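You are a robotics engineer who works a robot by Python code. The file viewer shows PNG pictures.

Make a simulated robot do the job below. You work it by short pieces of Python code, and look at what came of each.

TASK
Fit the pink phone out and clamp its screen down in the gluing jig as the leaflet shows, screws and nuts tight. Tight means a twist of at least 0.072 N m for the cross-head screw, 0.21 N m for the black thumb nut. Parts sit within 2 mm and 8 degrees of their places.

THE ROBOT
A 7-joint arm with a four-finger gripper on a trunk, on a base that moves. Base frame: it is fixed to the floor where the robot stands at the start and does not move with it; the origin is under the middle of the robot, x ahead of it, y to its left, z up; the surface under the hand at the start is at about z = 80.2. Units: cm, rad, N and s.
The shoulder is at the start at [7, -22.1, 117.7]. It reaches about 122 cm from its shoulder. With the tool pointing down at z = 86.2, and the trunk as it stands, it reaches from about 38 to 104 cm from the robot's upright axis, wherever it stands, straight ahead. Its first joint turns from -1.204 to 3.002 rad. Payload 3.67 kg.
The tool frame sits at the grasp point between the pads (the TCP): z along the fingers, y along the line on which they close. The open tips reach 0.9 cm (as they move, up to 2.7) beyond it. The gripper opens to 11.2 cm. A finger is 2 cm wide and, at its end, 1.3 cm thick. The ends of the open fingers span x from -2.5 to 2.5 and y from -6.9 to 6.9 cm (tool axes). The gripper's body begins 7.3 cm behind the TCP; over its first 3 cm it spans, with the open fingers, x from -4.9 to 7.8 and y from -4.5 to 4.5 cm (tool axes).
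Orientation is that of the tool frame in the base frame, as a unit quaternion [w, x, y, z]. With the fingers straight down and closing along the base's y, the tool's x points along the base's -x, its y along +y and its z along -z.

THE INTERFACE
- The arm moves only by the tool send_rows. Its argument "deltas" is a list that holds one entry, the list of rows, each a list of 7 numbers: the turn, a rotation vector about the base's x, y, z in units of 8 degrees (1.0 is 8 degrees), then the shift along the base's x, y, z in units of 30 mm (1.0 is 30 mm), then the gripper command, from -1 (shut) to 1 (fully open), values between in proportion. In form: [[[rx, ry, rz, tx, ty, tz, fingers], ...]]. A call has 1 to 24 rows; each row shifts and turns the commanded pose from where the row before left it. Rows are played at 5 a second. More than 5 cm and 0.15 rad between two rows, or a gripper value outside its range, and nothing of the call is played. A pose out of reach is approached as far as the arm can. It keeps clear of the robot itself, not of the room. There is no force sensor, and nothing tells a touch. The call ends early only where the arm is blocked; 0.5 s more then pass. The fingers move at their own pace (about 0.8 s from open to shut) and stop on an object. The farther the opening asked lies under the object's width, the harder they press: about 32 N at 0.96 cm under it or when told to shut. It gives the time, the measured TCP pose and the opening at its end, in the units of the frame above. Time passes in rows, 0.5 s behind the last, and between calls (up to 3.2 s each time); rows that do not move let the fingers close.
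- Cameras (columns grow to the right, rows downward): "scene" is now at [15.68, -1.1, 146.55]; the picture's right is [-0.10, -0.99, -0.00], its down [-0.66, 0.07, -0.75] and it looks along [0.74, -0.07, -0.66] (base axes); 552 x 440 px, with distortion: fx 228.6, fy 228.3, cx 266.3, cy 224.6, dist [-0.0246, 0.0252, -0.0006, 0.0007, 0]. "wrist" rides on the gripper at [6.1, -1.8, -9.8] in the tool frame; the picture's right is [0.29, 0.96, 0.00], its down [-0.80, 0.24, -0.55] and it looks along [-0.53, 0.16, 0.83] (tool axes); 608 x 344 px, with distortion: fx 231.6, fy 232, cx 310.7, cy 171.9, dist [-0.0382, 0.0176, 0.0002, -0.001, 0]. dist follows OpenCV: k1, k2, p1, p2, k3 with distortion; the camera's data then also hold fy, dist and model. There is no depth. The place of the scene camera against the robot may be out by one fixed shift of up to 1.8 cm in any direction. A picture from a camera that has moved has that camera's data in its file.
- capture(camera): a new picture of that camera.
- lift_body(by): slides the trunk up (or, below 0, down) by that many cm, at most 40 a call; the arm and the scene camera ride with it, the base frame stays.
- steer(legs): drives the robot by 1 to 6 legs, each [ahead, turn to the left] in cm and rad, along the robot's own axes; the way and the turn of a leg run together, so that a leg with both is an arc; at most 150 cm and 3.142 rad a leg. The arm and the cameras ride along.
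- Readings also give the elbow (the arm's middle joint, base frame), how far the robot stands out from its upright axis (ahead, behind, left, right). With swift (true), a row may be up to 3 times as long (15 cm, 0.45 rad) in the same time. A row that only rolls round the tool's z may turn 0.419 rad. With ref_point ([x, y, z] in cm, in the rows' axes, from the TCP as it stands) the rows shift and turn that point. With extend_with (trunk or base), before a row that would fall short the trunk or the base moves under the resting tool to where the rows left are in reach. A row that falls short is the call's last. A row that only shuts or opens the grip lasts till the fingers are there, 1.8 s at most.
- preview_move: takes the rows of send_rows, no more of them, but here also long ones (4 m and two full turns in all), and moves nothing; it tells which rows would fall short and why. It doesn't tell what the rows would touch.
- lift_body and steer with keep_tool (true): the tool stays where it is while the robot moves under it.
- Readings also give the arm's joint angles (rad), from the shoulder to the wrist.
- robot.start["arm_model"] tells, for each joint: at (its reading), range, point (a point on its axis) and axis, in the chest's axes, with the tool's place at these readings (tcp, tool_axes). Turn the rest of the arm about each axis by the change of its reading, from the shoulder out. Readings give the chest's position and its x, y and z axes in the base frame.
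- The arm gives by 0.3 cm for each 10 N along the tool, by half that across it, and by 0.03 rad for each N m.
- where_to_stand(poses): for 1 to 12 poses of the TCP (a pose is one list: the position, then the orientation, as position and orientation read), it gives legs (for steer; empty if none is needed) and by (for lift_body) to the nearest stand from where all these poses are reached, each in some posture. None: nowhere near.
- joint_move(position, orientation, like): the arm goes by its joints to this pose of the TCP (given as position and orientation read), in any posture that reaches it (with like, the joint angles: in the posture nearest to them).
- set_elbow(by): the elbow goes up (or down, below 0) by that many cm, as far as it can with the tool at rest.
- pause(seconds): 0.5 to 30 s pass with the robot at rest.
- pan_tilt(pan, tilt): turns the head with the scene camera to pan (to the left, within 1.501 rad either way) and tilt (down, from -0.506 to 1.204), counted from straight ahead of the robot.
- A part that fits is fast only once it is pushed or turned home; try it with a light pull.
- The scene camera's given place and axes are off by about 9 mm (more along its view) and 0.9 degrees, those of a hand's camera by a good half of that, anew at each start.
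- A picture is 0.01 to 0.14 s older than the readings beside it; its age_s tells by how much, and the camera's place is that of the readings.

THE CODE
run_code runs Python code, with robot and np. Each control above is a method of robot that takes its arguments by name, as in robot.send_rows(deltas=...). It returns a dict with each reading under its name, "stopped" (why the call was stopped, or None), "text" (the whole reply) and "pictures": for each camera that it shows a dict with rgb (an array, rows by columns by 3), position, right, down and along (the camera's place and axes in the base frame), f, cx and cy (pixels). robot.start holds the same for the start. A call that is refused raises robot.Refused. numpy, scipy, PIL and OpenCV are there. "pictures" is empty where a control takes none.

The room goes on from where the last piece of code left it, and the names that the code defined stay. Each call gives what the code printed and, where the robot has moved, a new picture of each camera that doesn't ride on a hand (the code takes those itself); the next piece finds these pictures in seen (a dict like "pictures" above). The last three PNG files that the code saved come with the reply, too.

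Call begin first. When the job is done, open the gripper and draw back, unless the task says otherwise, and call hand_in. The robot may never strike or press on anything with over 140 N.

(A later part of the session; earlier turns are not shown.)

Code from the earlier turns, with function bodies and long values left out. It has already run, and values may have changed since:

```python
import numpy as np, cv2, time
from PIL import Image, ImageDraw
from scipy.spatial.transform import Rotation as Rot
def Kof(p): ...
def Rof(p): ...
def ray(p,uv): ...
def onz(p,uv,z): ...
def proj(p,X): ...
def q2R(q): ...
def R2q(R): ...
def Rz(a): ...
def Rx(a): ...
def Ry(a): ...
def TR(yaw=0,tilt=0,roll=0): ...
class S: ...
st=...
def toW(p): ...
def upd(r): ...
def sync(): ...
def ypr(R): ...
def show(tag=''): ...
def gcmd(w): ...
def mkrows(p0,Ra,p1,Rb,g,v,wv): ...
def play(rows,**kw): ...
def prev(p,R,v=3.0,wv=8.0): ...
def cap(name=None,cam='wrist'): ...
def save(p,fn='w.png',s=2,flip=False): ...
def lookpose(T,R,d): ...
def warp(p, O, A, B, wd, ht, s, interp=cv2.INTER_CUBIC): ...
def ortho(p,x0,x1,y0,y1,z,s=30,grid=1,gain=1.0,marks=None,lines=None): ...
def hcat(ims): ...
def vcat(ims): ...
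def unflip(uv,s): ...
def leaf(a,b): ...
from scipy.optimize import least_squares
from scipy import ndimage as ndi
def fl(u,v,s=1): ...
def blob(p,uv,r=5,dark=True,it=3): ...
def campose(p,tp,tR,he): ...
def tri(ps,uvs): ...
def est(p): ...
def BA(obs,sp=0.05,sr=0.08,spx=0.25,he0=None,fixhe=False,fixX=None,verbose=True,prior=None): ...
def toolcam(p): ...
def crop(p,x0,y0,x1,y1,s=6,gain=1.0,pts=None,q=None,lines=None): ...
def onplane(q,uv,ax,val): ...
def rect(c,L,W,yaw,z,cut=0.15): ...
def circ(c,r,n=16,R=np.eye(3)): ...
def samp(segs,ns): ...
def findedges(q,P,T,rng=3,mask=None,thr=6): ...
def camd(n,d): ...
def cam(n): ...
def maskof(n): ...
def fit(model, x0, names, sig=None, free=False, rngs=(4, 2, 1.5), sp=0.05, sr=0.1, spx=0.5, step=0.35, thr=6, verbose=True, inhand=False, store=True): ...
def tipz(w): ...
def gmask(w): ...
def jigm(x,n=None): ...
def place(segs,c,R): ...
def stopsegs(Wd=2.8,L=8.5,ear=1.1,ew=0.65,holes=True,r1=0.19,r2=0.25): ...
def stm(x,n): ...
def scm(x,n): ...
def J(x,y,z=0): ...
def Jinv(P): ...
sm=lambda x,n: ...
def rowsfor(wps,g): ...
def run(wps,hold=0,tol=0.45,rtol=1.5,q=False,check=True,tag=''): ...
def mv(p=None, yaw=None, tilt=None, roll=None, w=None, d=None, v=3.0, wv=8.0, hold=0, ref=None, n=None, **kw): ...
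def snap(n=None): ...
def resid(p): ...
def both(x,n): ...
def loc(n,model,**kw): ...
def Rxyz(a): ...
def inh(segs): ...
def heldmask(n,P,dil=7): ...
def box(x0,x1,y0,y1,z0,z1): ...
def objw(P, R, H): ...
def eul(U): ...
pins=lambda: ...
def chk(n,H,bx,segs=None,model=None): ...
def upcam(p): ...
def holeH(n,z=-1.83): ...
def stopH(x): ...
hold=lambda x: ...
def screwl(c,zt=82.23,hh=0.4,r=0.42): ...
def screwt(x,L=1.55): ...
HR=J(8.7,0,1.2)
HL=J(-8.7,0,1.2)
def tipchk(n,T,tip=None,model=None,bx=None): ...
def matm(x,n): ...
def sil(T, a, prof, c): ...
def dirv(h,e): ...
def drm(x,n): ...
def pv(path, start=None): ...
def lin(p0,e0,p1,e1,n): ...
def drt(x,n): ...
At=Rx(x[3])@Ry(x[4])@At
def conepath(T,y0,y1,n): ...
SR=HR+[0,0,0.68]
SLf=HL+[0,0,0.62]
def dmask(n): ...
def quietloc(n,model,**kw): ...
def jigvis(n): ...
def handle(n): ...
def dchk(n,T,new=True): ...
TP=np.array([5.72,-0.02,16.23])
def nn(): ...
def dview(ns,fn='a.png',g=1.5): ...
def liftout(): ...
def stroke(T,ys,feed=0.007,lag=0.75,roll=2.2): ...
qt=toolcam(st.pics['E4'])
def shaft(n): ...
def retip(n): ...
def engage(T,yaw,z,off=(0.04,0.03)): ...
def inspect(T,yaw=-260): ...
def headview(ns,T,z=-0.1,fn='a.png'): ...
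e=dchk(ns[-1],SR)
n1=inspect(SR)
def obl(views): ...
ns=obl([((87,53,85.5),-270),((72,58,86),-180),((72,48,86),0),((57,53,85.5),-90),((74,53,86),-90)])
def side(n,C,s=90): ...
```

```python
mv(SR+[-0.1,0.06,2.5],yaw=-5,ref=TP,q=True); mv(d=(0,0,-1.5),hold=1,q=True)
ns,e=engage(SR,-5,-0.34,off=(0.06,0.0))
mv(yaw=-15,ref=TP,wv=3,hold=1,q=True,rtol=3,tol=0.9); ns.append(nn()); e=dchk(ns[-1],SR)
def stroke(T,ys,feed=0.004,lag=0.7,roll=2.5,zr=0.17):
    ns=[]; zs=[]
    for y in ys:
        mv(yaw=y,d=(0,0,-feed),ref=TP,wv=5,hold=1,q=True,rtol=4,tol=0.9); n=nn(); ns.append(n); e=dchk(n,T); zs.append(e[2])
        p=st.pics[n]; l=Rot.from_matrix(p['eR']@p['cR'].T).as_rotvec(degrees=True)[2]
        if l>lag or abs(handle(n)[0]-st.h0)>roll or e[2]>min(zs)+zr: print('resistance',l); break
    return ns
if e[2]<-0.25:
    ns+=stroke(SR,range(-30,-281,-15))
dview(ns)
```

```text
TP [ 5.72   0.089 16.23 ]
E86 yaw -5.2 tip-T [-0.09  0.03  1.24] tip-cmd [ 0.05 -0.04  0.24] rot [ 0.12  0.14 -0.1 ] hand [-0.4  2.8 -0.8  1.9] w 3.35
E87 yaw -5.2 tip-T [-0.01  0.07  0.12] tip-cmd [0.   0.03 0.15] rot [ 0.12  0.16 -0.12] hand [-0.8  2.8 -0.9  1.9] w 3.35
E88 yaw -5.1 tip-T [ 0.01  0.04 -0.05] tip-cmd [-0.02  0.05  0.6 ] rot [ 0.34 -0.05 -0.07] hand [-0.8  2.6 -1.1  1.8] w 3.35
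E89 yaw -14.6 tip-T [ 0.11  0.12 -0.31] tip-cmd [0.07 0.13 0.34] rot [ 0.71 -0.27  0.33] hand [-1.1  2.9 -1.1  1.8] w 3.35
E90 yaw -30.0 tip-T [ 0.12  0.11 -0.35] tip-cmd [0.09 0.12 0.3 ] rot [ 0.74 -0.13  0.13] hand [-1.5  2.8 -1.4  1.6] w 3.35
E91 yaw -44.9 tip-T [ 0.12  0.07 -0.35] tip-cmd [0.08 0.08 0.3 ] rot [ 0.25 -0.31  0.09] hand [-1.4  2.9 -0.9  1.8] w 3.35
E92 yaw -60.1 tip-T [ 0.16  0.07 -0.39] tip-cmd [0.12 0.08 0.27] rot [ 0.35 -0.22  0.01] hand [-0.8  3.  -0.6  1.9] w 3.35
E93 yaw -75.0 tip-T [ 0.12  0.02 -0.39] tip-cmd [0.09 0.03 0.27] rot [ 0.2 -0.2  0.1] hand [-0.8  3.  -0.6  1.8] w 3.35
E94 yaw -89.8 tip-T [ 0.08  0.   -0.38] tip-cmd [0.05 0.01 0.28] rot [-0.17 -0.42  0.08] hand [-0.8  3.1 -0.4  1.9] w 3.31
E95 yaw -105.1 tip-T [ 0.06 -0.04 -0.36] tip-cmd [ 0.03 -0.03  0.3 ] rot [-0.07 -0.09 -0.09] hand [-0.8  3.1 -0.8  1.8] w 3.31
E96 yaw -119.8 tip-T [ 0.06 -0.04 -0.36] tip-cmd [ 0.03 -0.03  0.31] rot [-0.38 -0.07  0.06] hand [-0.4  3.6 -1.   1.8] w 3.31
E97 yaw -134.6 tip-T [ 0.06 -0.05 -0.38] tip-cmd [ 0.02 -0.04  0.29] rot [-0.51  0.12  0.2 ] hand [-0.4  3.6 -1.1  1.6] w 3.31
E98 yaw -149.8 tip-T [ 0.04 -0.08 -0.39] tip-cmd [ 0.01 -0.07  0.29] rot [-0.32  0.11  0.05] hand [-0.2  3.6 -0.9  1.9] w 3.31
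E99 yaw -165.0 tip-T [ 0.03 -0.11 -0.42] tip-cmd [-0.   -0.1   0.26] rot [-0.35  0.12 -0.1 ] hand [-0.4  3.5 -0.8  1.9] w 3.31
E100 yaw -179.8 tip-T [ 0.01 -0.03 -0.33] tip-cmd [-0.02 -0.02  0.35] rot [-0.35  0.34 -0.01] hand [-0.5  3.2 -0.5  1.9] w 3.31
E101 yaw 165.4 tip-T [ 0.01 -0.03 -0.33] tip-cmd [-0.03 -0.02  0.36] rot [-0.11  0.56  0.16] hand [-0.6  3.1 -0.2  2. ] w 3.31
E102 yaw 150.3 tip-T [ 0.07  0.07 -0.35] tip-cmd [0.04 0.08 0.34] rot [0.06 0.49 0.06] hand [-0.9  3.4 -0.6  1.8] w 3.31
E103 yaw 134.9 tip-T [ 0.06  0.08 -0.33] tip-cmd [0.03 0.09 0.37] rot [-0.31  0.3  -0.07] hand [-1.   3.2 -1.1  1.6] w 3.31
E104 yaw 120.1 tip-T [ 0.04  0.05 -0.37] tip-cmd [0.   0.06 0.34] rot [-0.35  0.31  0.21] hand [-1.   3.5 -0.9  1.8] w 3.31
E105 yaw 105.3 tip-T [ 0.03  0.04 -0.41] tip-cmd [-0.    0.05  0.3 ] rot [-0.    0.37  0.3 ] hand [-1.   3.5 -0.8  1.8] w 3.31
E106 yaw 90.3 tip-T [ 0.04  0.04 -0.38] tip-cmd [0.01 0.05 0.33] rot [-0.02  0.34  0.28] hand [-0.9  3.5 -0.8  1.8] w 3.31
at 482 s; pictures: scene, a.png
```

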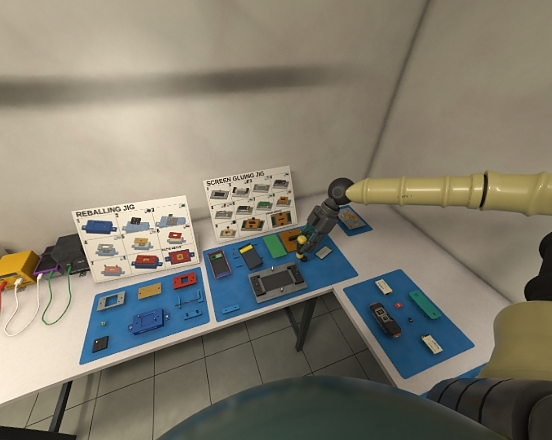

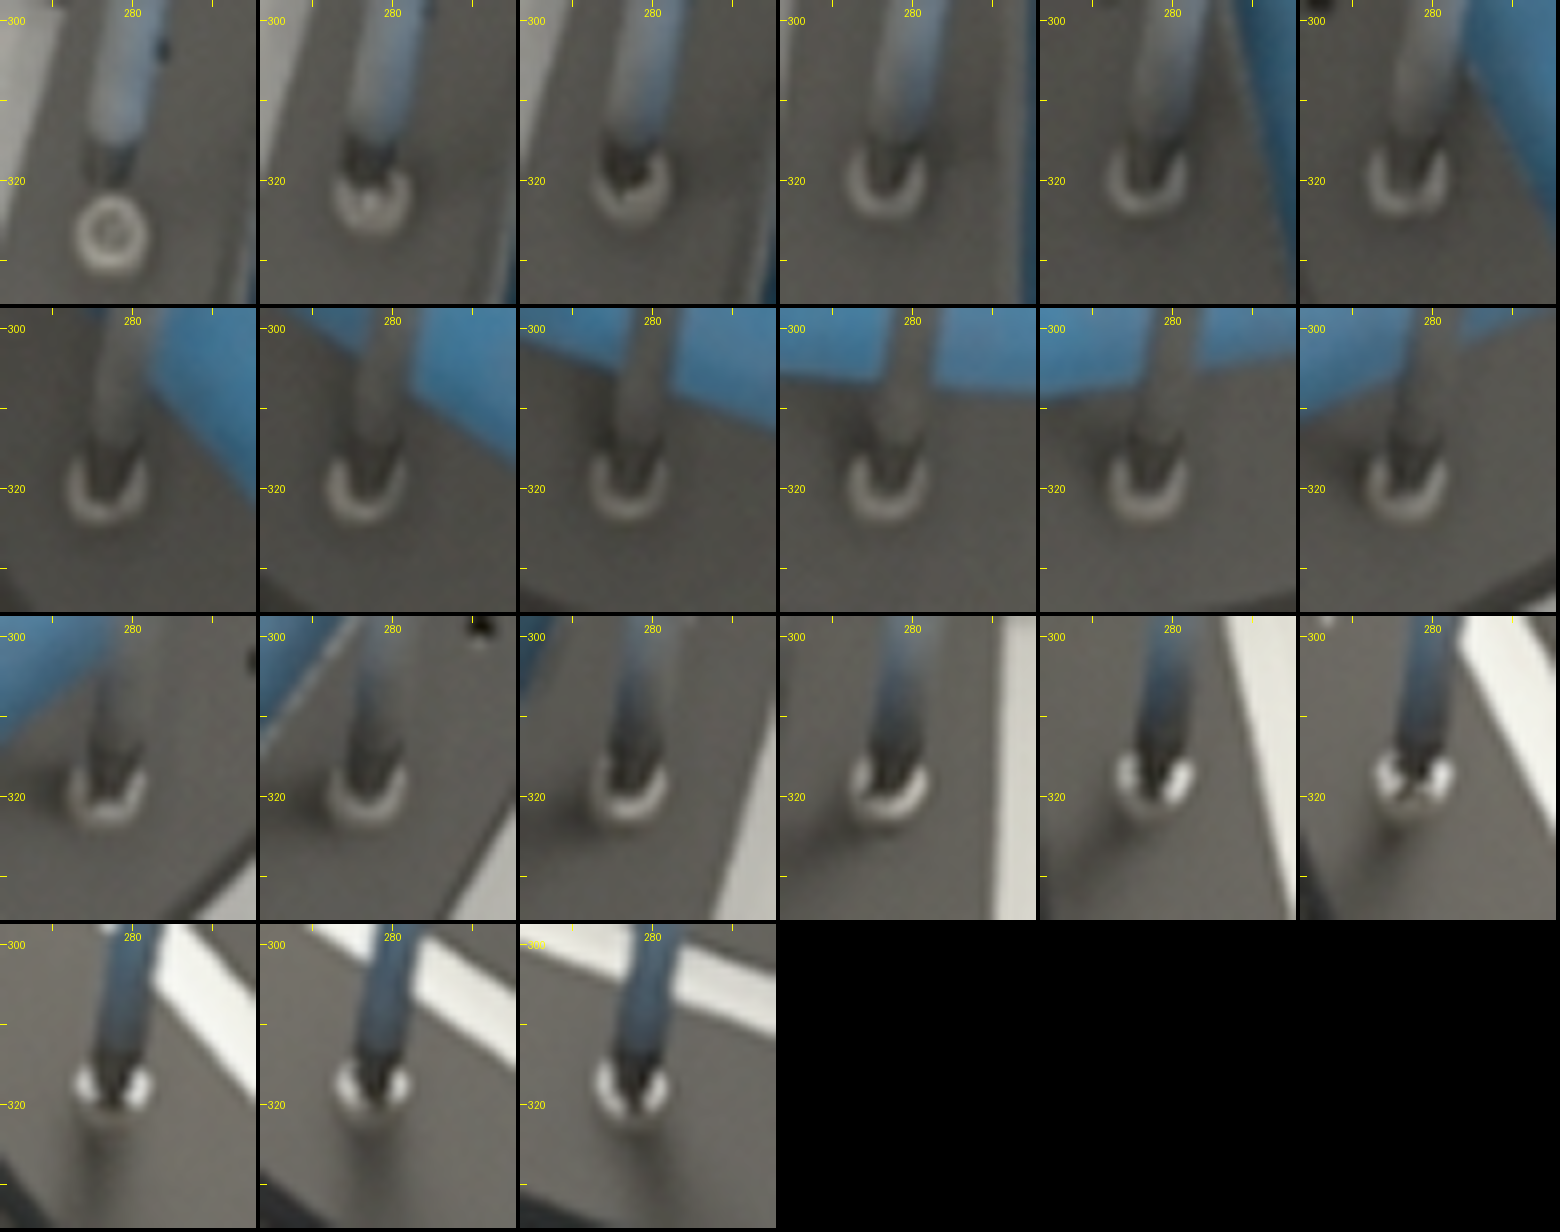

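```python
ns=stroke(SR,(-288,-306,-325))
liftout()
n2=inspect(SR)
headview(['E26','E80',n2],SR)
hcat([crop(st.pics[n],250,90,360,344,3.5,1.5) for n in ('E26',n2)]).save('b.png')
```

```text
E107 yaw 72.5 tip-T [ 0.03  0.03 -0.39] tip-cmd [-0.01  0.04  0.33] rot [0.22 0.49 0.44] hand [-0.9  3.5 -0.4  2. ] w 3.31
E108 yaw 54.0 tip-T [ 0.02  0.06 -0.39] tip-cmd [-0.01  0.07  0.33] rot [ 0.35  0.3  -0.01] hand [-0.6  3.8 -0.4  2. ] w 3.31
E109 yaw 35.1 tip-T [-0.03  0.22 -0.39] tip-cmd [-0.06  0.23  0.33] rot [0.64 0.31 0.04] hand [-0.1  3.4  1.1  2.5] w 3.31
!! p [ 82.127  51.207 101.78 ] err [ 0.127 -0.178  0.437] ypr [35.2 26.9  0.4] rerr [ 0.35 -0.01  0.05] w 3.31 j [ 2.5   0.56 -0.11  2.24  2.53 -0.09  2.66] t 490.9 
clock: 490.9
position: [91.64, -31.13, 101.78]
orientation: [0.183, -0.589, 0.774, 0.143]
grip_width: 3.31
joint angles: [2.503, 0.555, -0.113, 2.244, 2.532, -0.094, 2.66]
elbow: [82.97, -59.26, 165.49]
joints allow a turn about the tool's z of: [0.698, -6.283]
trunk travel left (down, up): [-77.0, 7.0]
robot x, y, heading: [23.33, -43.35, 0.693]
stands out: [65.4, 28.0, 30.0, 58.9]
chest position: [23.47, -44.13, 132.22]
chest axes: [[0.7695, 0.6387, -0.0001], [-0.6387, 0.7695, 0.0006], [0.0005, -0.0004, 1.0]]
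head pan, tilt: [-0.353, 0.75]
Traceback (most recent call last):
  File "code72", line 2, in <module>
    liftout()
    ~~~~~~~^^
  File "code62", line 1, in liftout
    def liftout(): mv(d=(0,0,0.6),v=0.25,q=True,rtol=2.5,tol=0.6); mv(d=(0,0,1.2),v=0.8,q=True)
                                                                   ~~^^^^^^^^^^^^^^^^^^^^^^^^^^
RuntimeError: off track
at 491 s; pictures: scene
```

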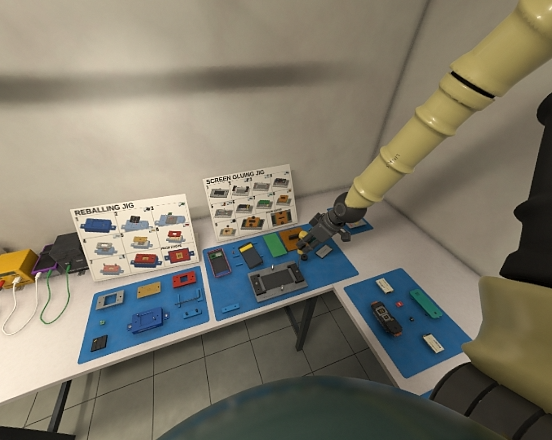

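```python
n=nn(); dchk(n,SR)
st.cp=st.cp+[0.03,-0.03,0.33]
n2=inspect(SR)
headview(['E26','E80',n2],SR)
hcat([crop(st.pics[n],250,90,360,344,3.5,1.5) for n in ('E26',n2)]).save('b.png'); show()
```

```text
E110 yaw 35.2 tip-T [0.15 0.09 1.33] tip-cmd [0.11 0.1  0.26] rot [ 0.41 -0.04  0.04] hand [-0.4  3.5  0.1  2.2] w 3.31
E111 yaw 100.2 tip-T [-0.14  0.09  1.51] tip-cmd [-0.06  0.12 -0.09] rot [0.08 0.39 0.11] hand [-0.5  3.2 -1.   2.1] w 3.31
 p [ 82.532  53.55  101.72 ] err [ 0.024 -0.051 -0.147] ypr [100.2  26.9   0.5] rerr [0.06 0.38 0.12] w 3.31 j [2.28 1.01 0.41 1.93 2.34 0.83 1.68] t 493.1
at 493 s; pictures: scene, a.png, b.png
```

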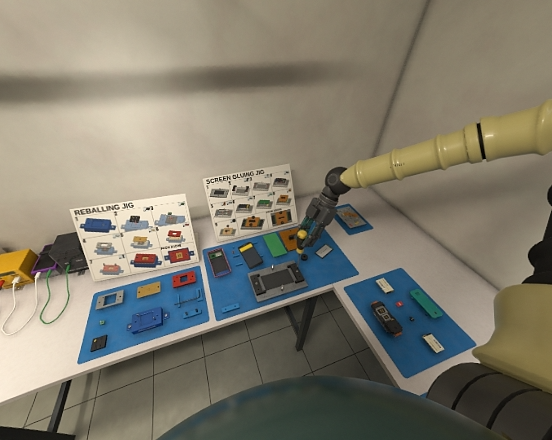

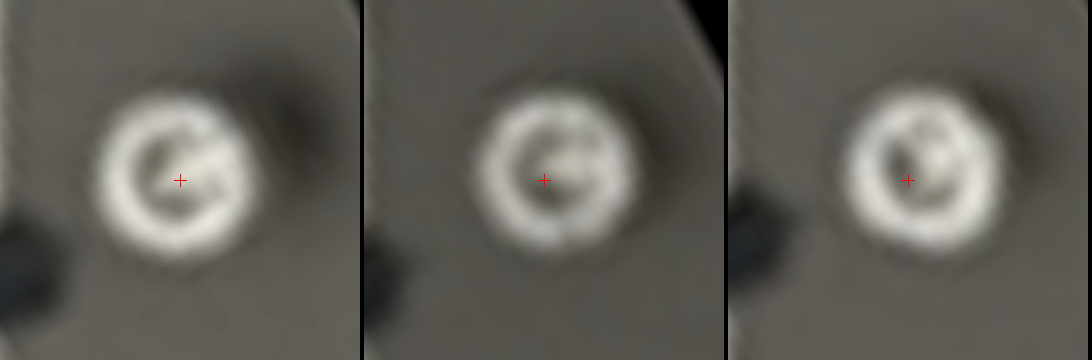

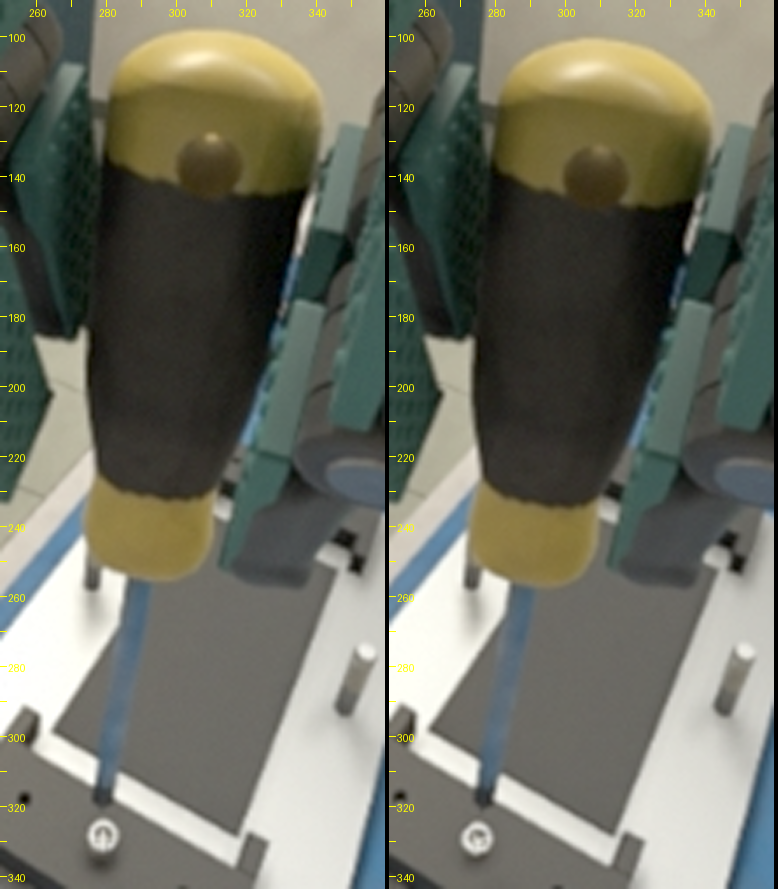

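```python
TP=TP-At*0.2; st.creep=0.2
def engage(T,yaw,z,off=(0.05,0.0),push=0.3):
    off=np.array(off)
    mv(T+[-0.05,0.03,z+1.4],yaw=yaw,ref=TP,hold=1,q=True,tol=0.7)
    ns=[nn()]; snap(ns[-1]); retip(ns[-1]); e=dchk(ns[-1],T,False); e[:2]-=off
    mv(d=(-e[0]*.8,-e[1]*.8,z+0.6-e[2]),v=0.4,hold=1,q=True,tol=0.7); ns.append(nn()); e=dchk(ns[-1],T); e[:2]-=off
    p=st.pics[ns[-1]]; b=e[2]+T[2]-(p['cp']+p['cR']@TP)[2]; st.cp[2]+=b; print('  rezero z',b)
    mv(d=(-e[0]*.7,-e[1]*.7,z-0.1-e[2]),v=0.2,hold=1,q=True,rtol=2,tol=0.9); ns.append(nn()); e=dchk(ns[-1],T)
    for k in range(3):
        if e[2]<z+0.1: break
        mv(yaw=st.e[0]-9,ref=TP,wv=3,hold=1,q=True,rtol=3,tol=0.9); ns.append(nn()); e=dchk(ns[-1],T)
    ok=e[2]<z+0.1
    if ok: mv(d=(0,0,-(push-0.1)),v=0.15,q=True,rtol=3,tol=0.9)
    return ns,ok
ns,ok=engage(SR,-50,-0.57)
if ok: ns+=stroke(SR,range(-80,-281,-20))
dview(ns)
```

```text
TP [ 5.809  0.101 16.409]
E112 yaw -49.9 tip-T [-0.06  0.06  0.84] tip-cmd [0.   0.02 0.01] rot [ 0.18 -0.17  0.16] hand [-1.   3.5 -0.8  2.1] w 3.31
E113 yaw -49.9 tip-T [0.07 0.09 0.02] tip-cmd [ 0.04  0.09 -0.  ] rot [ 0.23 -0.12  0.13] hand [-1.   3.6 -0.9  2.1] w 3.31
  rezero z -0.001606531977870418
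E114 yaw -49.9 tip-T [ 0.12  0.04 -0.55] tip-cmd [0.11 0.1  0.12] rot [ 0.3  -0.42  0.1 ] hand [-1.1  3.6 -1.   2.1] w 3.31
E115 yaw -79.9 tip-T [ 0.04 -0.02 -0.6 ] tip-cmd [0.03 0.05 0.27] rot [ 0.06 -0.37  0.11] hand [-1.   3.9 -1.   2. ] w 3.31
E116 yaw -99.7 tip-T [ 0.02 -0.03 -0.57] tip-cmd [0.01 0.03 0.31] rot [-0.19 -0.42  0.28] hand [-1.  4. -1.  2.] w 3.31
E117 yaw -119.7 tip-T [ 0.01 -0.02 -0.61] tip-cmd [-0.    0.05  0.27] rot [-0.22 -0.17  0.28] hand [-0.8  4.4 -1.1  2. ] w 3.31
E118 yaw -139.4 tip-T [ 0.01 -0.05 -0.61] tip-cmd [-0.01  0.02  0.27] rot [-0.43 -0.25  0.59] hand [-0.9  4.5 -1.1  2. ] w 3.31
E119 yaw -159.6 tip-T [ 0.02 -0.07 -0.62] tip-cmd [ 0.   -0.    0.27] rot [-0.43 -0.19  0.45] hand [-0.8  4.2 -0.9  2.1] w 3.31
E120 yaw -179.0 tip-T [ 0.   -0.04 -0.59] tip-cmd [-0.01  0.03  0.3 ] rot [-0.37  0.24  0.87] hand [-0.8  4.  -0.9  2.1] w 3.31
resistance 0.805656617228732
at 511 s; pictures: scene, a.png
```

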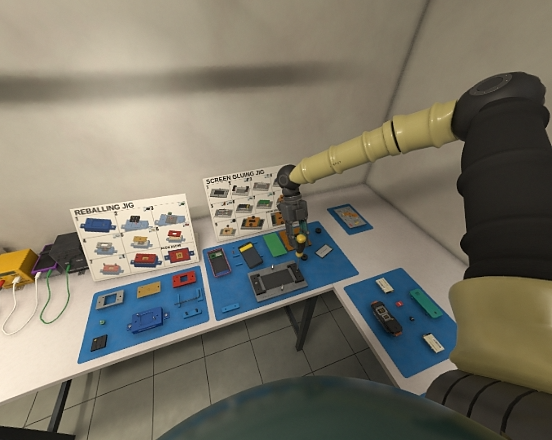

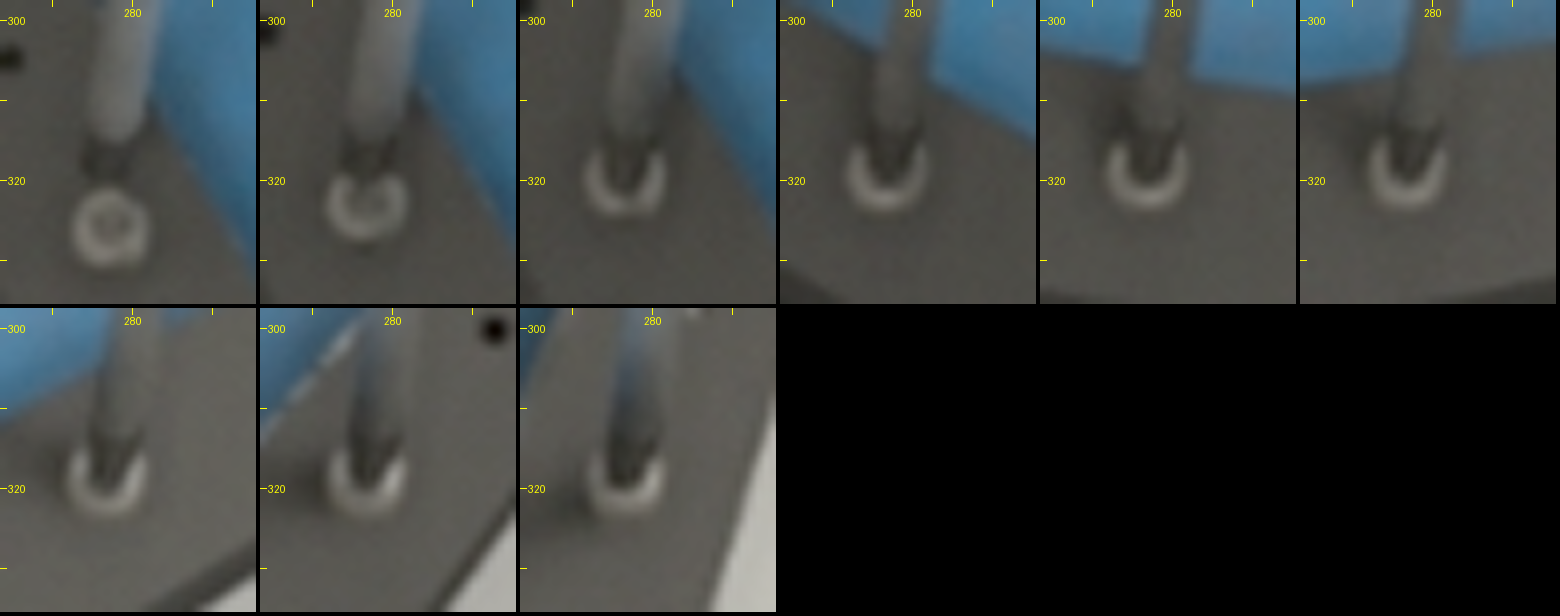

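```python
def lagat(ys,T,ref=None):
    for y in ys:
        mv(yaw=y,ref=TP if ref is None else ref,wv=3,hold=1,q=True,rtol=4,tol=0.9); n=nn(); dchk(n,T); p=st.pics[n]
        print('     cmd',y,'lag read %.2f'%Rot.from_matrix(p['eR']@p['cR'].T).as_rotvec(degrees=True)[2], 'j7',p['j'][6])
lagat((-178,-175,-177,-178.5,-180,-182),SR)
```

```text
E121 yaw -177.8 tip-T [-0.01 -0.05 -0.61] tip-cmd [-0.02  0.01  0.28] rot [-0.4   0.21  0.14] hand [-0.8  4.1 -1.   2.1] w 3.31
     cmd -178 lag read 0.15 j7 0.604
E122 yaw -175.1 tip-T [-0.01 -0.06 -0.62] tip-cmd [-0.02  0.01  0.27] rot [-0.41 -0.15 -0.06] hand [-0.9  4.  -1.   2.1] w 3.31
     cmd -175 lag read 0.05 j7 0.572
E123 yaw -176.9 tip-T [-0.01 -0.08 -0.64] tip-cmd [-0.02 -0.01  0.25] rot [-0.45  0.15  0.02] hand [-0.6  4.  -1.   2.1] w 3.31
     cmd -177 lag read 0.00 j7 0.593
E124 yaw -178.4 tip-T [-0.   -0.06 -0.61] tip-cmd [-0.02  0.01  0.29] rot [-0.36  0.08  0.1 ] hand [-0.8  4.  -1.4  2. ] w 3.31
     cmd -178.5 lag read 0.10 j7 0.611
E125 yaw -179.2 tip-T [-0.01 -0.04 -0.58] tip-cmd [-0.02  0.02  0.32] rot [-0.34  0.37  0.66] hand [-0.5  4.  -1.1  2.1] w 3.31
     cmd -180 lag read 0.67 j7 0.616
E126 yaw 178.3 tip-T [-0.01 -0.04 -0.59] tip-cmd [-0.03  0.02  0.3 ] rot [-0.39  0.16  0.18] hand [-0.8  3.9 -0.9  2.1] w 3.31
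     cmd -182 lag read 0.31 j7 0.648
at 514 s; pictures: scene
```

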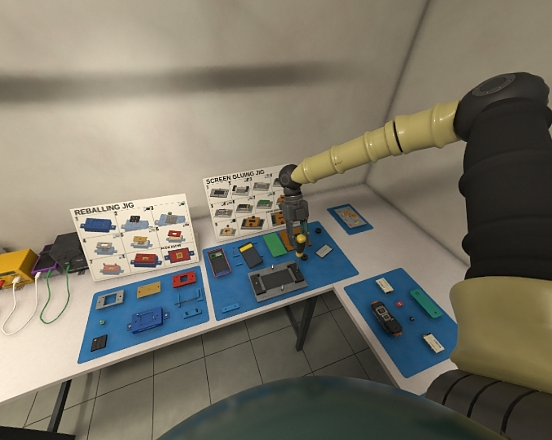

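```python
ns=stroke(SR,range(-188,-231,-6),feed=0.002,lag=1.1,roll=3.0)
dview(ns)
```

```text
E127 yaw 173.1 tip-T [-0.03 -0.03 -0.54] tip-cmd [-0.04  0.04  0.36] rot [-0.26  0.37  0.94] hand [-0.6  3.8 -1.   2.1] w 3.31
E128 yaw 166.6 tip-T [-0.03 -0.03 -0.55] tip-cmd [-0.05  0.04  0.35] rot [-0.41  0.22  0.54] hand [-0.6  3.8 -0.9  2.2] w 3.31
E129 yaw 160.7 tip-T [-0.06 -0.05 -0.55] tip-cmd [-0.08  0.02  0.35] rot [-0.41  0.33  0.6 ] hand [-0.5  3.8 -1.   2.2] w 3.31
E130 yaw 154.9 tip-T [-0.06 -0.04 -0.54] tip-cmd [-0.07  0.02  0.36] rot [-0.16  0.42  0.7 ] hand [-0.6  3.8 -1.2  2.1] w 3.31
E131 yaw 149.1 tip-T [-0.06 -0.03 -0.54] tip-cmd [-0.07  0.03  0.37] rot [-0.3   0.55  0.94] hand [-0.6  3.5 -1.2  2.1] w 3.31
E132 yaw 143.1 tip-T [-0.06 -0.01 -0.5 ] tip-cmd [-0.07  0.06  0.41] rot [-0.05  0.43  0.92] hand [-0.6  3.6 -1.5  2.1] w 3.31
E133 yaw 137.0 tip-T [-0.07  0.   -0.53] tip-cmd [-0.09  0.07  0.38] rot [-0.24  0.61  0.9 ] hand [-0.8  3.5 -1.1  2.2] w 3.31
E134 yaw 131.1 tip-T [-0.09 -0.01 -0.56] tip-cmd [-0.11  0.06  0.35] rot [-0.13  0.79  0.86] hand [-0.8  3.5 -1.4  2.1] w 3.31
at 521 s; pictures: scene, a.png
```

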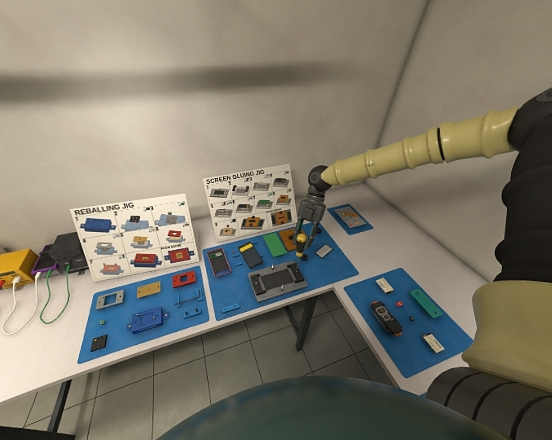

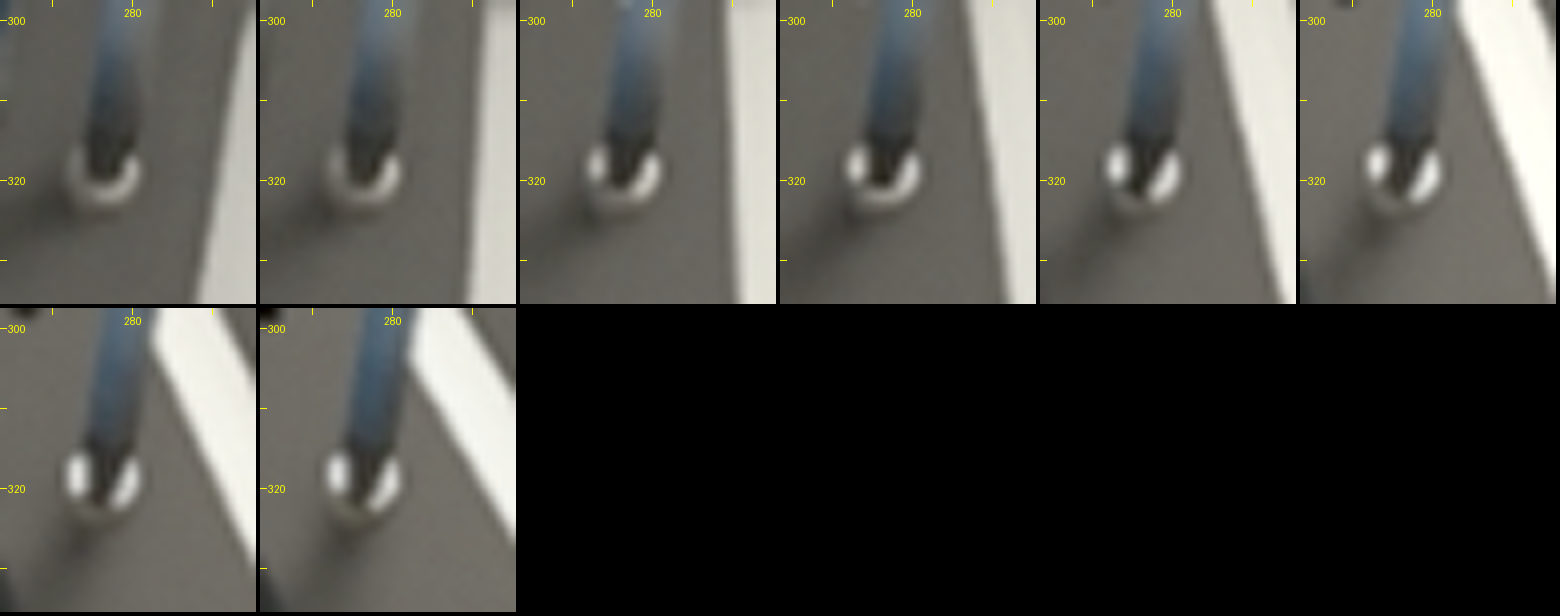

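```python
ns=stroke(SR,(-236,-242,-248),feed=0.002,lag=1.3,roll=3.0)
mv(yaw=st.e[0]+1.5,ref=TP,hold=1,q=True,rtol=3,tol=0.9)
def liftout(): mv(d=(0,0,0.7),v=0.25,q=True,rtol=2.5,tol=0.9); mv(d=(0,0,1.2),v=0.8,q=True,tol=0.9)
liftout()
n3=inspect(SR)
headview(['E80',n2,n3],SR)
```

```text
E135 yaw 125.7 tip-T [-0.11 -0.   -0.57] tip-cmd [-0.12  0.07  0.34] rot [-0.1   0.68  1.5 ] hand [-0.9  3.5 -1.4  2.1] w 3.31
E136 yaw 119.0 tip-T [-0.13  0.01 -0.59] tip-cmd [-0.15  0.08  0.32] rot [-0.07  0.62  0.88] hand [-0.6  3.6 -1.5  2.1] w 3.31
E137 yaw 113.3 tip-T [-0.14  0.03 -0.59] tip-cmd [-0.16  0.1   0.32] rot [0.08 0.71 1.11] hand [-0.5  3.6 -1.4  2.1] w 3.31
E138 yaw 100.2 tip-T [-0.11  0.09  1.6 ] tip-cmd [-0.03  0.12 -0.  ] rot [0.25 0.31 0.08] hand [-0.6  3.6 -1.1  2.2] w 3.31
at 527 s; pictures: scene, a.png
```

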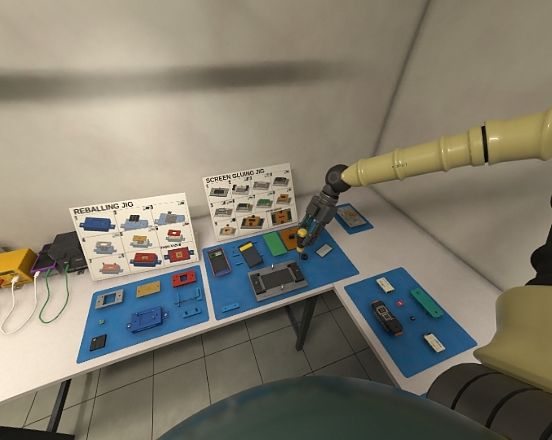

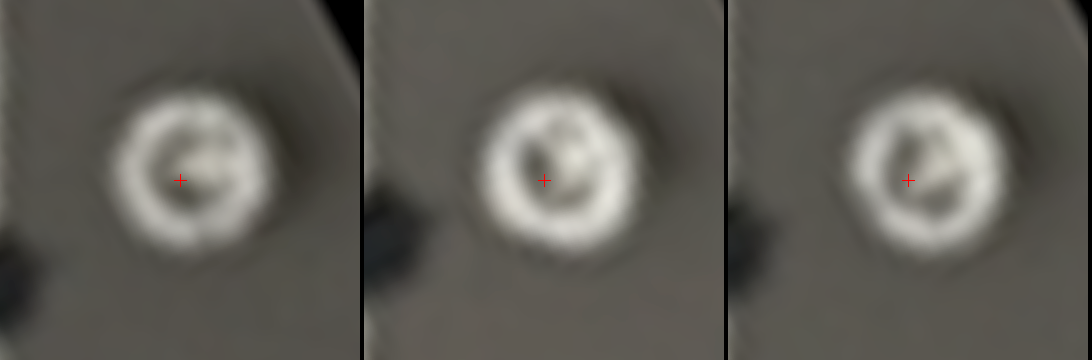

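```python
TP=TP-At*0.03
mv(d=(0,0,2),q=True)
mv(SLf+[0,0,3.5],yaw=-180,ref=TP,q=True)
pv(conepath(SLf+[0,0,1],-180,-290,7)+conepath(SLf+[0,0,1],-270,10,15))
ns,ok=engage(SLf,-26,-0.22,off=(0.03,0.0))
print(ok)
if ok: ns+=stroke(SLf,range(-66,-287,-44),feed=0.012)
dview(ns)
```

```text
every row is in reach
  TP [ 5.823  0.12  16.436]
E139 yaw -26.1 tip-T [-0.01 -0.04  1.19] tip-cmd [ 0.06 -0.08  0.01] rot [ 0.03 -0.29 -0.24] hand [-1.   4.2 -1.   2.4] w 3.31
E140 yaw -26.1 tip-T [0.04 0.07 0.39] tip-cmd [ 0.08 -0.    0.02] rot [ 0.05 -0.32 -0.23] hand [-1.   4.2 -1.4  2.2] w 3.31
  rezero z 0.023502061209086378
E141 yaw -26.1 tip-T [ 0.09  0.06 -0.13] tip-cmd [0.14 0.04 0.19] rot [ 0.32 -0.54 -0.27] hand [-1.   4.2 -1.   2.5] w 3.31
True
E142 yaw -65.9 tip-T [ 0.09 -0.02 -0.26] tip-cmd [ 0.14 -0.04  0.27] rot [ 0.19 -0.71  0.06] hand [-1.   4.2 -1.2  2.2] w 3.31
E143 yaw -109.9 tip-T [ 0.01 -0.04 -0.27] tip-cmd [ 0.05 -0.06  0.27] rot [-0.18 -0.62  0.13] hand [-1.   4.5 -0.9  2.2] w 3.31
E144 yaw -153.7 tip-T [-0.02 -0.04 -0.3 ] tip-cmd [ 0.03 -0.06  0.26] rot [-0.26 -0.05  0.3 ] hand [-0.8  4.6 -0.5  2.5] w 3.31
E145 yaw 162.1 tip-T [-0.09 -0.01 -0.27] tip-cmd [-0.05 -0.04  0.3 ] rot [-0.46  0.09  0.16] hand [-0.8  4.1 -1.1  2.4] w 3.31
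E146 yaw 118.5 tip-T [-0.21 -0.02 -0.4 ] tip-cmd [-0.17 -0.05  0.18] rot [0.08 0.69 0.28] hand [-0.6  3.9 -1.1  2.5] w 3.31
E147 yaw 74.1 tip-T [-0.29  0.24 -0.33] tip-cmd [-0.24  0.21  0.26] rot [ 0.74  0.87 -0.11] hand [-0.1  3.5 -1.5  2.8] w 3.31
at 552 s; pictures: scene, a.png
```

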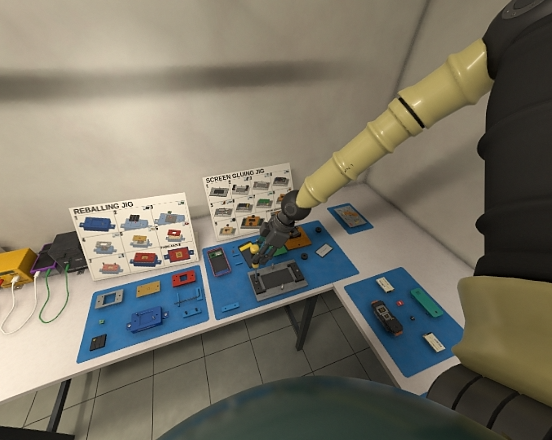

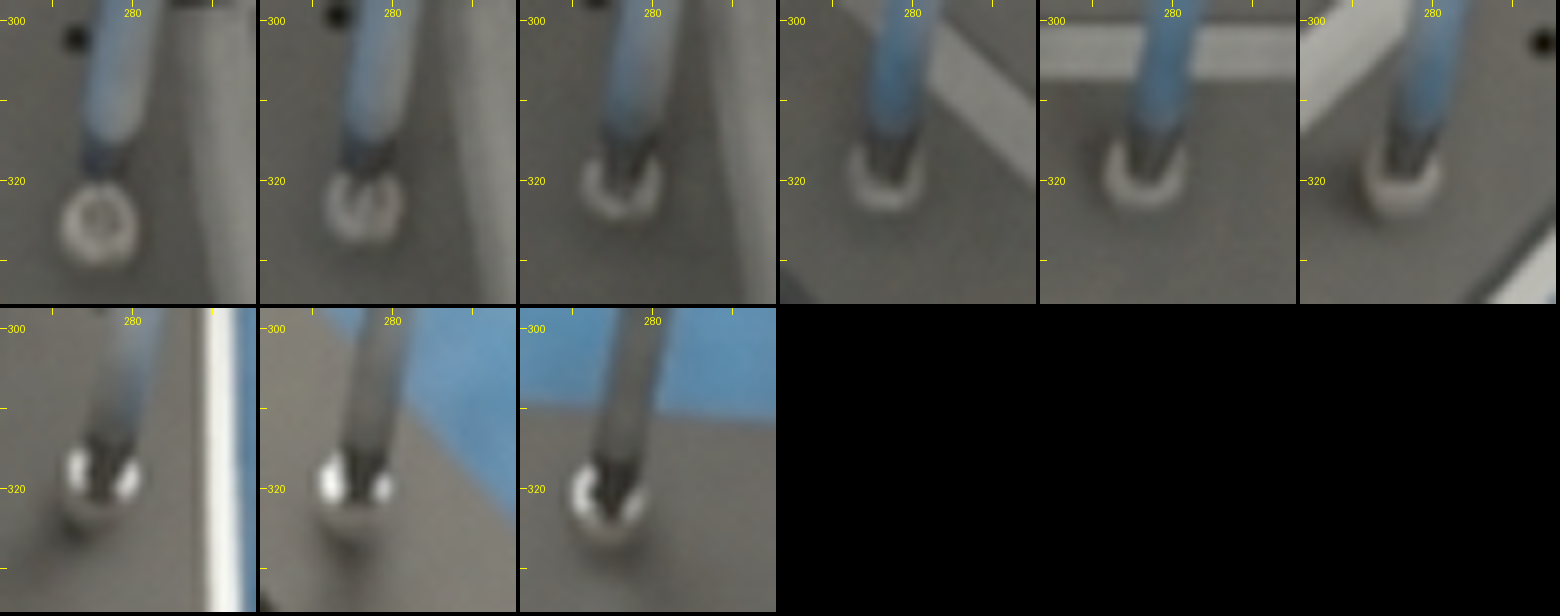

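```python
def boundary(n):
    p=st.pics[n]; s=np.arange(0.3,3.2,0.02); uv=proj(qt,TP+At*s[:,None]); im=p['rgb'].astype(float).sum(2)
    pr=sum(ndi.map_coordinates(im,[uv[:,1],uv[:,0]+k],order=3) for k in (-1,0,1))
    g=np.gradient(ndi.gaussian_filter1d(pr,6)); i=np.argmax(g[10:-10])+10
    return 343-uv[i,1]
for n in ('E12','E26','E28','E40','E63','E86','E112','E139','E140','E147'): print(n,round(boundary(n),2),end='; ')
print()
def retip(n):
    b=boundary(n); pred=343-proj(qt,TP+At*1.5)[0,1]+st.b0; dr=np.clip((b-pred)/9.5,-0.25,0.25)
    TP[:]+=dr*np.array([0.894,0,-0.447]); x=shaft(n); TP[1]+=x[0]; print('  TP',TP,'radial',round(dr,3))
st.b0=boundary('E139')-(343-proj(qt,TP+At*1.5)[0,1]); print(st.b0)
ns=[]
for z in (-0.29,-0.34):
    liftout()
    a,ok=engage(SLf,-12,z,off=(0.04,0.0)); ns+=a[-2:]
    if not ok: break
    ns+=stroke(SLf,range(-62,-283,-55),feed=0.012)
dview(ns)
```

```text
E12 312.75; E26 314.02; E28 314.13; E40 315.04; E63 315.16; E86 315.38; E112 315.04; E139 315.04; E140 315.04; E147 316.4; 
4.1606929689215235
  TP [ 5.929  0.193 16.383] radial 0.119
E148 yaw -12.2 tip-T [-0.05 -0.12  1.06] tip-cmd [ 0.1  -0.05 -0.05] rot [ 0.1  -0.11 -0.2 ] hand [-1.2  4.4 -1.4  2.9] w 3.31
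E149 yaw -11.8 tip-T [-0.02 -0.03  0.28] tip-cmd [ 0.05 -0.05 -0.08] rot [ 0.12 -0.2   0.16] hand [-1.6  4.1 -1.   3. ] w 3.31
  rezero z -0.08225064528129167
E150 yaw -11.8 tip-T [ 0.05  0.08 -0.23] tip-cmd [0.08 0.03 0.16] rot [ 0.43 -0.11  0.2 ] hand [-1.4  4.6 -1.   3. ] w 3.31
E151 yaw -61.7 tip-T [ 0.06  0.01 -0.3 ] tip-cmd [ 0.09 -0.04  0.3 ] rot [ 0.31 -0.59  0.26] hand [-0.9  4.5 -1.5  2.8] w 3.31
E152 yaw -116.7 tip-T [ 0.01 -0.   -0.29] tip-cmd [ 0.04 -0.05  0.32] rot [-0.28 -0.34  0.25] hand [-0.8  5.  -0.9  2.9] w 3.31
E153 yaw -171.8 tip-T [-0.01 -0.   -0.36] tip-cmd [ 0.02 -0.05  0.27] rot [-0.49 -0.13  0.2 ] hand [-0.9  4.8 -1.   2.9] w 3.31
E154 yaw 133.1 tip-T [-0.11 -0.04 -0.39] tip-cmd [-0.08 -0.09  0.25] rot [-0.29  0.42  0.1 ] hand [-0.8  4.2 -1.1  2.9] w 3.31
E155 yaw 78.3 tip-T [-0.29  0.2  -0.36] tip-cmd [-0.26  0.16  0.29] rot [0.82 0.85 0.  ] hand [-0.1  3.9 -1.6  3.2] w 3.31
  TP [ 6.067  0.229 16.313] radial 0.154
E156 yaw -11.8 tip-T [-0.02 -0.17  0.95] tip-cmd [ 0.09 -0.06 -0.11] rot [ 0.02 -0.29  0.05] hand [-1.4  4.8 -1.9  3.4] w 3.31
E157 yaw -11.9 tip-T [ 0.07 -0.01  0.25] tip-cmd [ 0.14 -0.03 -0.12] rot [ 0.07 -0.33 -0.08] hand [-1.5  4.8 -2.2  3.4] w 3.31
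  rezero z -0.11591150805897144
E158 yaw -11.9 tip-T [ 0.08  0.06 -0.28] tip-cmd [0.17 0.03 0.16] rot [ 0.55 -0.34  0.02] hand [-1.5  4.6 -1.9  3.4] w 3.31
E159 yaw -61.6 tip-T [ 0.07 -0.02 -0.37] tip-cmd [ 0.15 -0.05  0.29] rot [ 0.12 -0.91  0.2 ] hand [-0.9  4.8 -2.2  3.1] w 3.31
E160 yaw -116.7 tip-T [-0.01 -0.01 -0.34] tip-cmd [ 0.08 -0.04  0.32] rot [-0.32 -0.53  0.31] hand [-0.8  5.2 -1.4  3.4] w 3.31
E161 yaw -171.8 tip-T [-0.04  0.   -0.38] tip-cmd [ 0.05 -0.03  0.3 ] rot [-0.21 -0.2   0.3 ] hand [-0.6  4.9 -1.5  3.4] w 3.31
E162 yaw 133.2 tip-T [-0.18 -0.05 -0.44] tip-cmd [-0.09 -0.08  0.25] rot [-0.26  0.38  0.15] hand [-0.4  4.4  1.6  4. ] w 3.31
E163 yaw 78.4 tip-T [-0.25  0.2  -0.4 ] tip-cmd [-0.16  0.17  0.3 ] rot [0.72 0.63 0.11] hand [-0.1  4.1 -2.   3.8] w 3.31
at 602 s; pictures: scene, a.png
```

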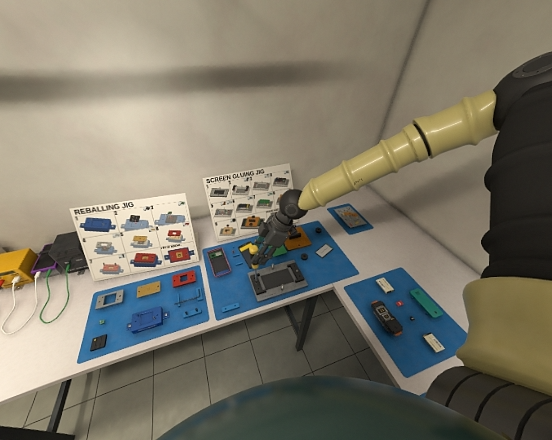

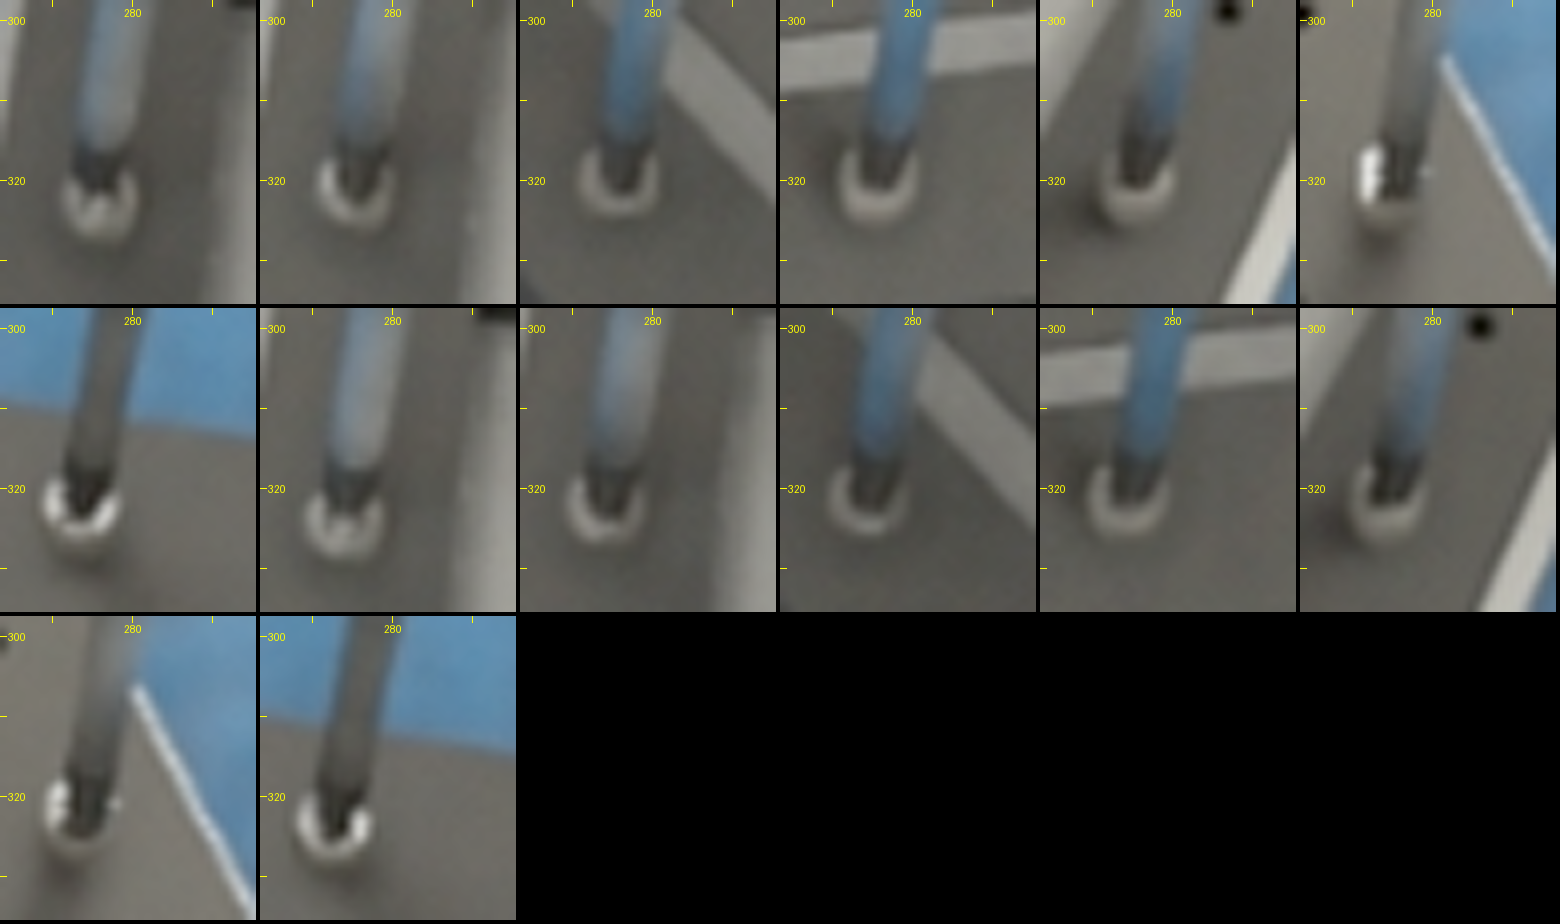

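```python
liftout()
G=np.array([5.72,-0.13,16.23])+At*15.5; print(G)
At=(G-TP)/np.linalg.norm(G-TP)
DT,DR=least_squares(lambda e: (TR(0,e[0],e[1])@At)[:2],[26,0]).x; print(DT,DR)
mv(tilt=DT,roll=DR,ref=TP,q=True,tol=0.7)
ns=[]
a,ok=engage(SLf,-12,-0.38,off=(0.06,0.0)); ns+=a[-2:]
if ok:
    ns+=stroke(SLf,range(-62,-283,-55),feed=0.012)
    liftout()
    a,ok=engage(SLf,-12,-0.43,off=(0.06,0.0)); ns+=a[-2:]
    if ok: ns+=stroke(SLf,range(-42,-283,-30),feed=0.006,lag=0.8)
dview(ns)
```

```text
[-1.214  0.018  2.368]
27.56967306606682 -0.8669679287209102
  TP [ 6.182  0.356 16.256] radial 0.128
E164 yaw -11.9 tip-T [-0.12 -0.21  0.89] tip-cmd [ 0.08 -0.14 -0.13] rot [ 0.24 -0.22  0.05] hand [-1.1  4.8 -2.5  4. ] w 3.31
E165 yaw -12.0 tip-T [0.02 0.04 0.34] tip-cmd [ 0.08 -0.06 -0.01] rot [ 0.36 -0.25 -0.05] hand [-1.2  4.9 -2.5  4.1] w 3.31
  rezero z -0.013615349031084634
E166 yaw -12.0 tip-T [-0.    0.09 -0.31] tip-cmd [0.03 0.01 0.17] rot [ 0.71 -0.08  0.  ] hand [-1.2  5.  -2.2  4. ] w 3.31
E167 yaw -62.0 tip-T [ 0.14  0.07 -0.37] tip-cmd [ 0.17 -0.01  0.32] rot [ 0.53 -0.58  0.13] hand [-0.4  4.8 -2.8  3.9] w 3.31
E168 yaw -117.1 tip-T [ 0.15 -0.06 -0.38] tip-cmd [ 0.18 -0.13  0.32] rot [-0.18 -0.69 -0.  ] hand [-0.1  5.2 -2.1  4.1] w 3.31
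E169 yaw -171.9 tip-T [ 0.04 -0.16 -0.43] tip-cmd [ 0.07 -0.23  0.29] rot [-0.64 -0.14  0.13] hand [-0.1  4.9 -2.2  4.1] w 3.31
E170 yaw 133.1 tip-T [-0.14 -0.14 -0.51] tip-cmd [-0.11 -0.21  0.22] rot [-0.14  0.6  -0.03] hand [-0.2  4.8  1.4  4.8] w 3.31
E171 yaw 78.5 tip-T [-0.21  0.06 -0.48] tip-cmd [-0.17 -0.02  0.26] rot [0.81 0.68 0.14] hand [-0.4  4.8 -2.4  4.2] w 3.31
  TP [ 6.275  0.323 16.21 ] radial 0.104
E172 yaw -11.9 tip-T [ 0.12 -0.34  0.83] tip-cmd [ 0.16 -0.26 -0.14] rot [ 0.08 -0.28 -0.04] hand [-1.5  5.5 -2.4  4.6] w 3.31
E173 yaw -12.0 tip-T [0.09 0.02 0.21] tip-cmd [ 0.18 -0.18 -0.1 ] rot [ 0.1  -0.3  -0.16] hand [-1.4  5.8 -0.1  4.9] w 3.31
  rezero z -0.09966025063354778
E174 yaw -12.1 tip-T [ 0.02  0.02 -0.36] tip-cmd [ 0.13 -0.16  0.17] rot [ 0.4  -0.26 -0.19] hand [-1.6  5.4 -2.5  4.6] w 3.31
E175 yaw -41.8 tip-T [ 0.09  0.06 -0.49] tip-cmd [ 0.2  -0.12  0.24] rot [ 0.51 -1.1  -0.08] hand [-0.9  5.8 -2.5  4.5] w 3.31
E176 yaw -71.7 tip-T [ 0.07 -0.01 -0.41] tip-cmd [ 0.18 -0.19  0.34] rot [ 0.08 -0.77  0.17] hand [-0.8  5.4 -2.6  4.5] w 3.31
E177 yaw -102.0 tip-T [ 0.05 -0.01 -0.4 ] tip-cmd [ 0.16 -0.19  0.35] rot [-0.06 -0.58  0.06] hand [-1.   5.4 -1.8  4.8] w 3.31
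E178 yaw -131.3 tip-T [ 0.02 -0.01 -0.42] tip-cmd [ 0.13 -0.19  0.34] rot [-0.19 -0.43  0.77] hand [-0.6  6.  -0.2  5. ] w 3.31
E179 yaw -162.1 tip-T [ 0.01 -0.04 -0.45] tip-cmd [ 0.12 -0.22  0.31] rot [-0.45 -0.23 -0.09] hand [-0.6  5.8  1.   5.1] w 3.31
E180 yaw 168.2 tip-T [-0.03 -0.03 -0.45] tip-cmd [ 0.08 -0.21  0.32] rot [-0.33  0.1   0.19] hand [-0.6  5.5 -1.8  4.8] w 3.31
E181 yaw 138.2 tip-T [-0.11 -0.06 -0.49] tip-cmd [-0.   -0.24  0.28] rot [-0.58  0.42  0.2 ] hand [-0.5  5.2  0.6  5.1] w 3.31
E182 yaw 108.1 tip-T [-0.18 -0.01 -0.53] tip-cmd [-0.07 -0.2   0.24] rot [-0.19  0.57  0.09] hand [-0.4  5.2  0.6  5.2] w 3.31
E183 yaw 78.7 tip-T [-0.19  0.13 -0.47] tip-cmd [-0.08 -0.05  0.32] rot [0.58 0.45 0.47] hand [-0.4  5.   1.   5.5] w 3.31
at 655 s; pictures: scene, a.png
```

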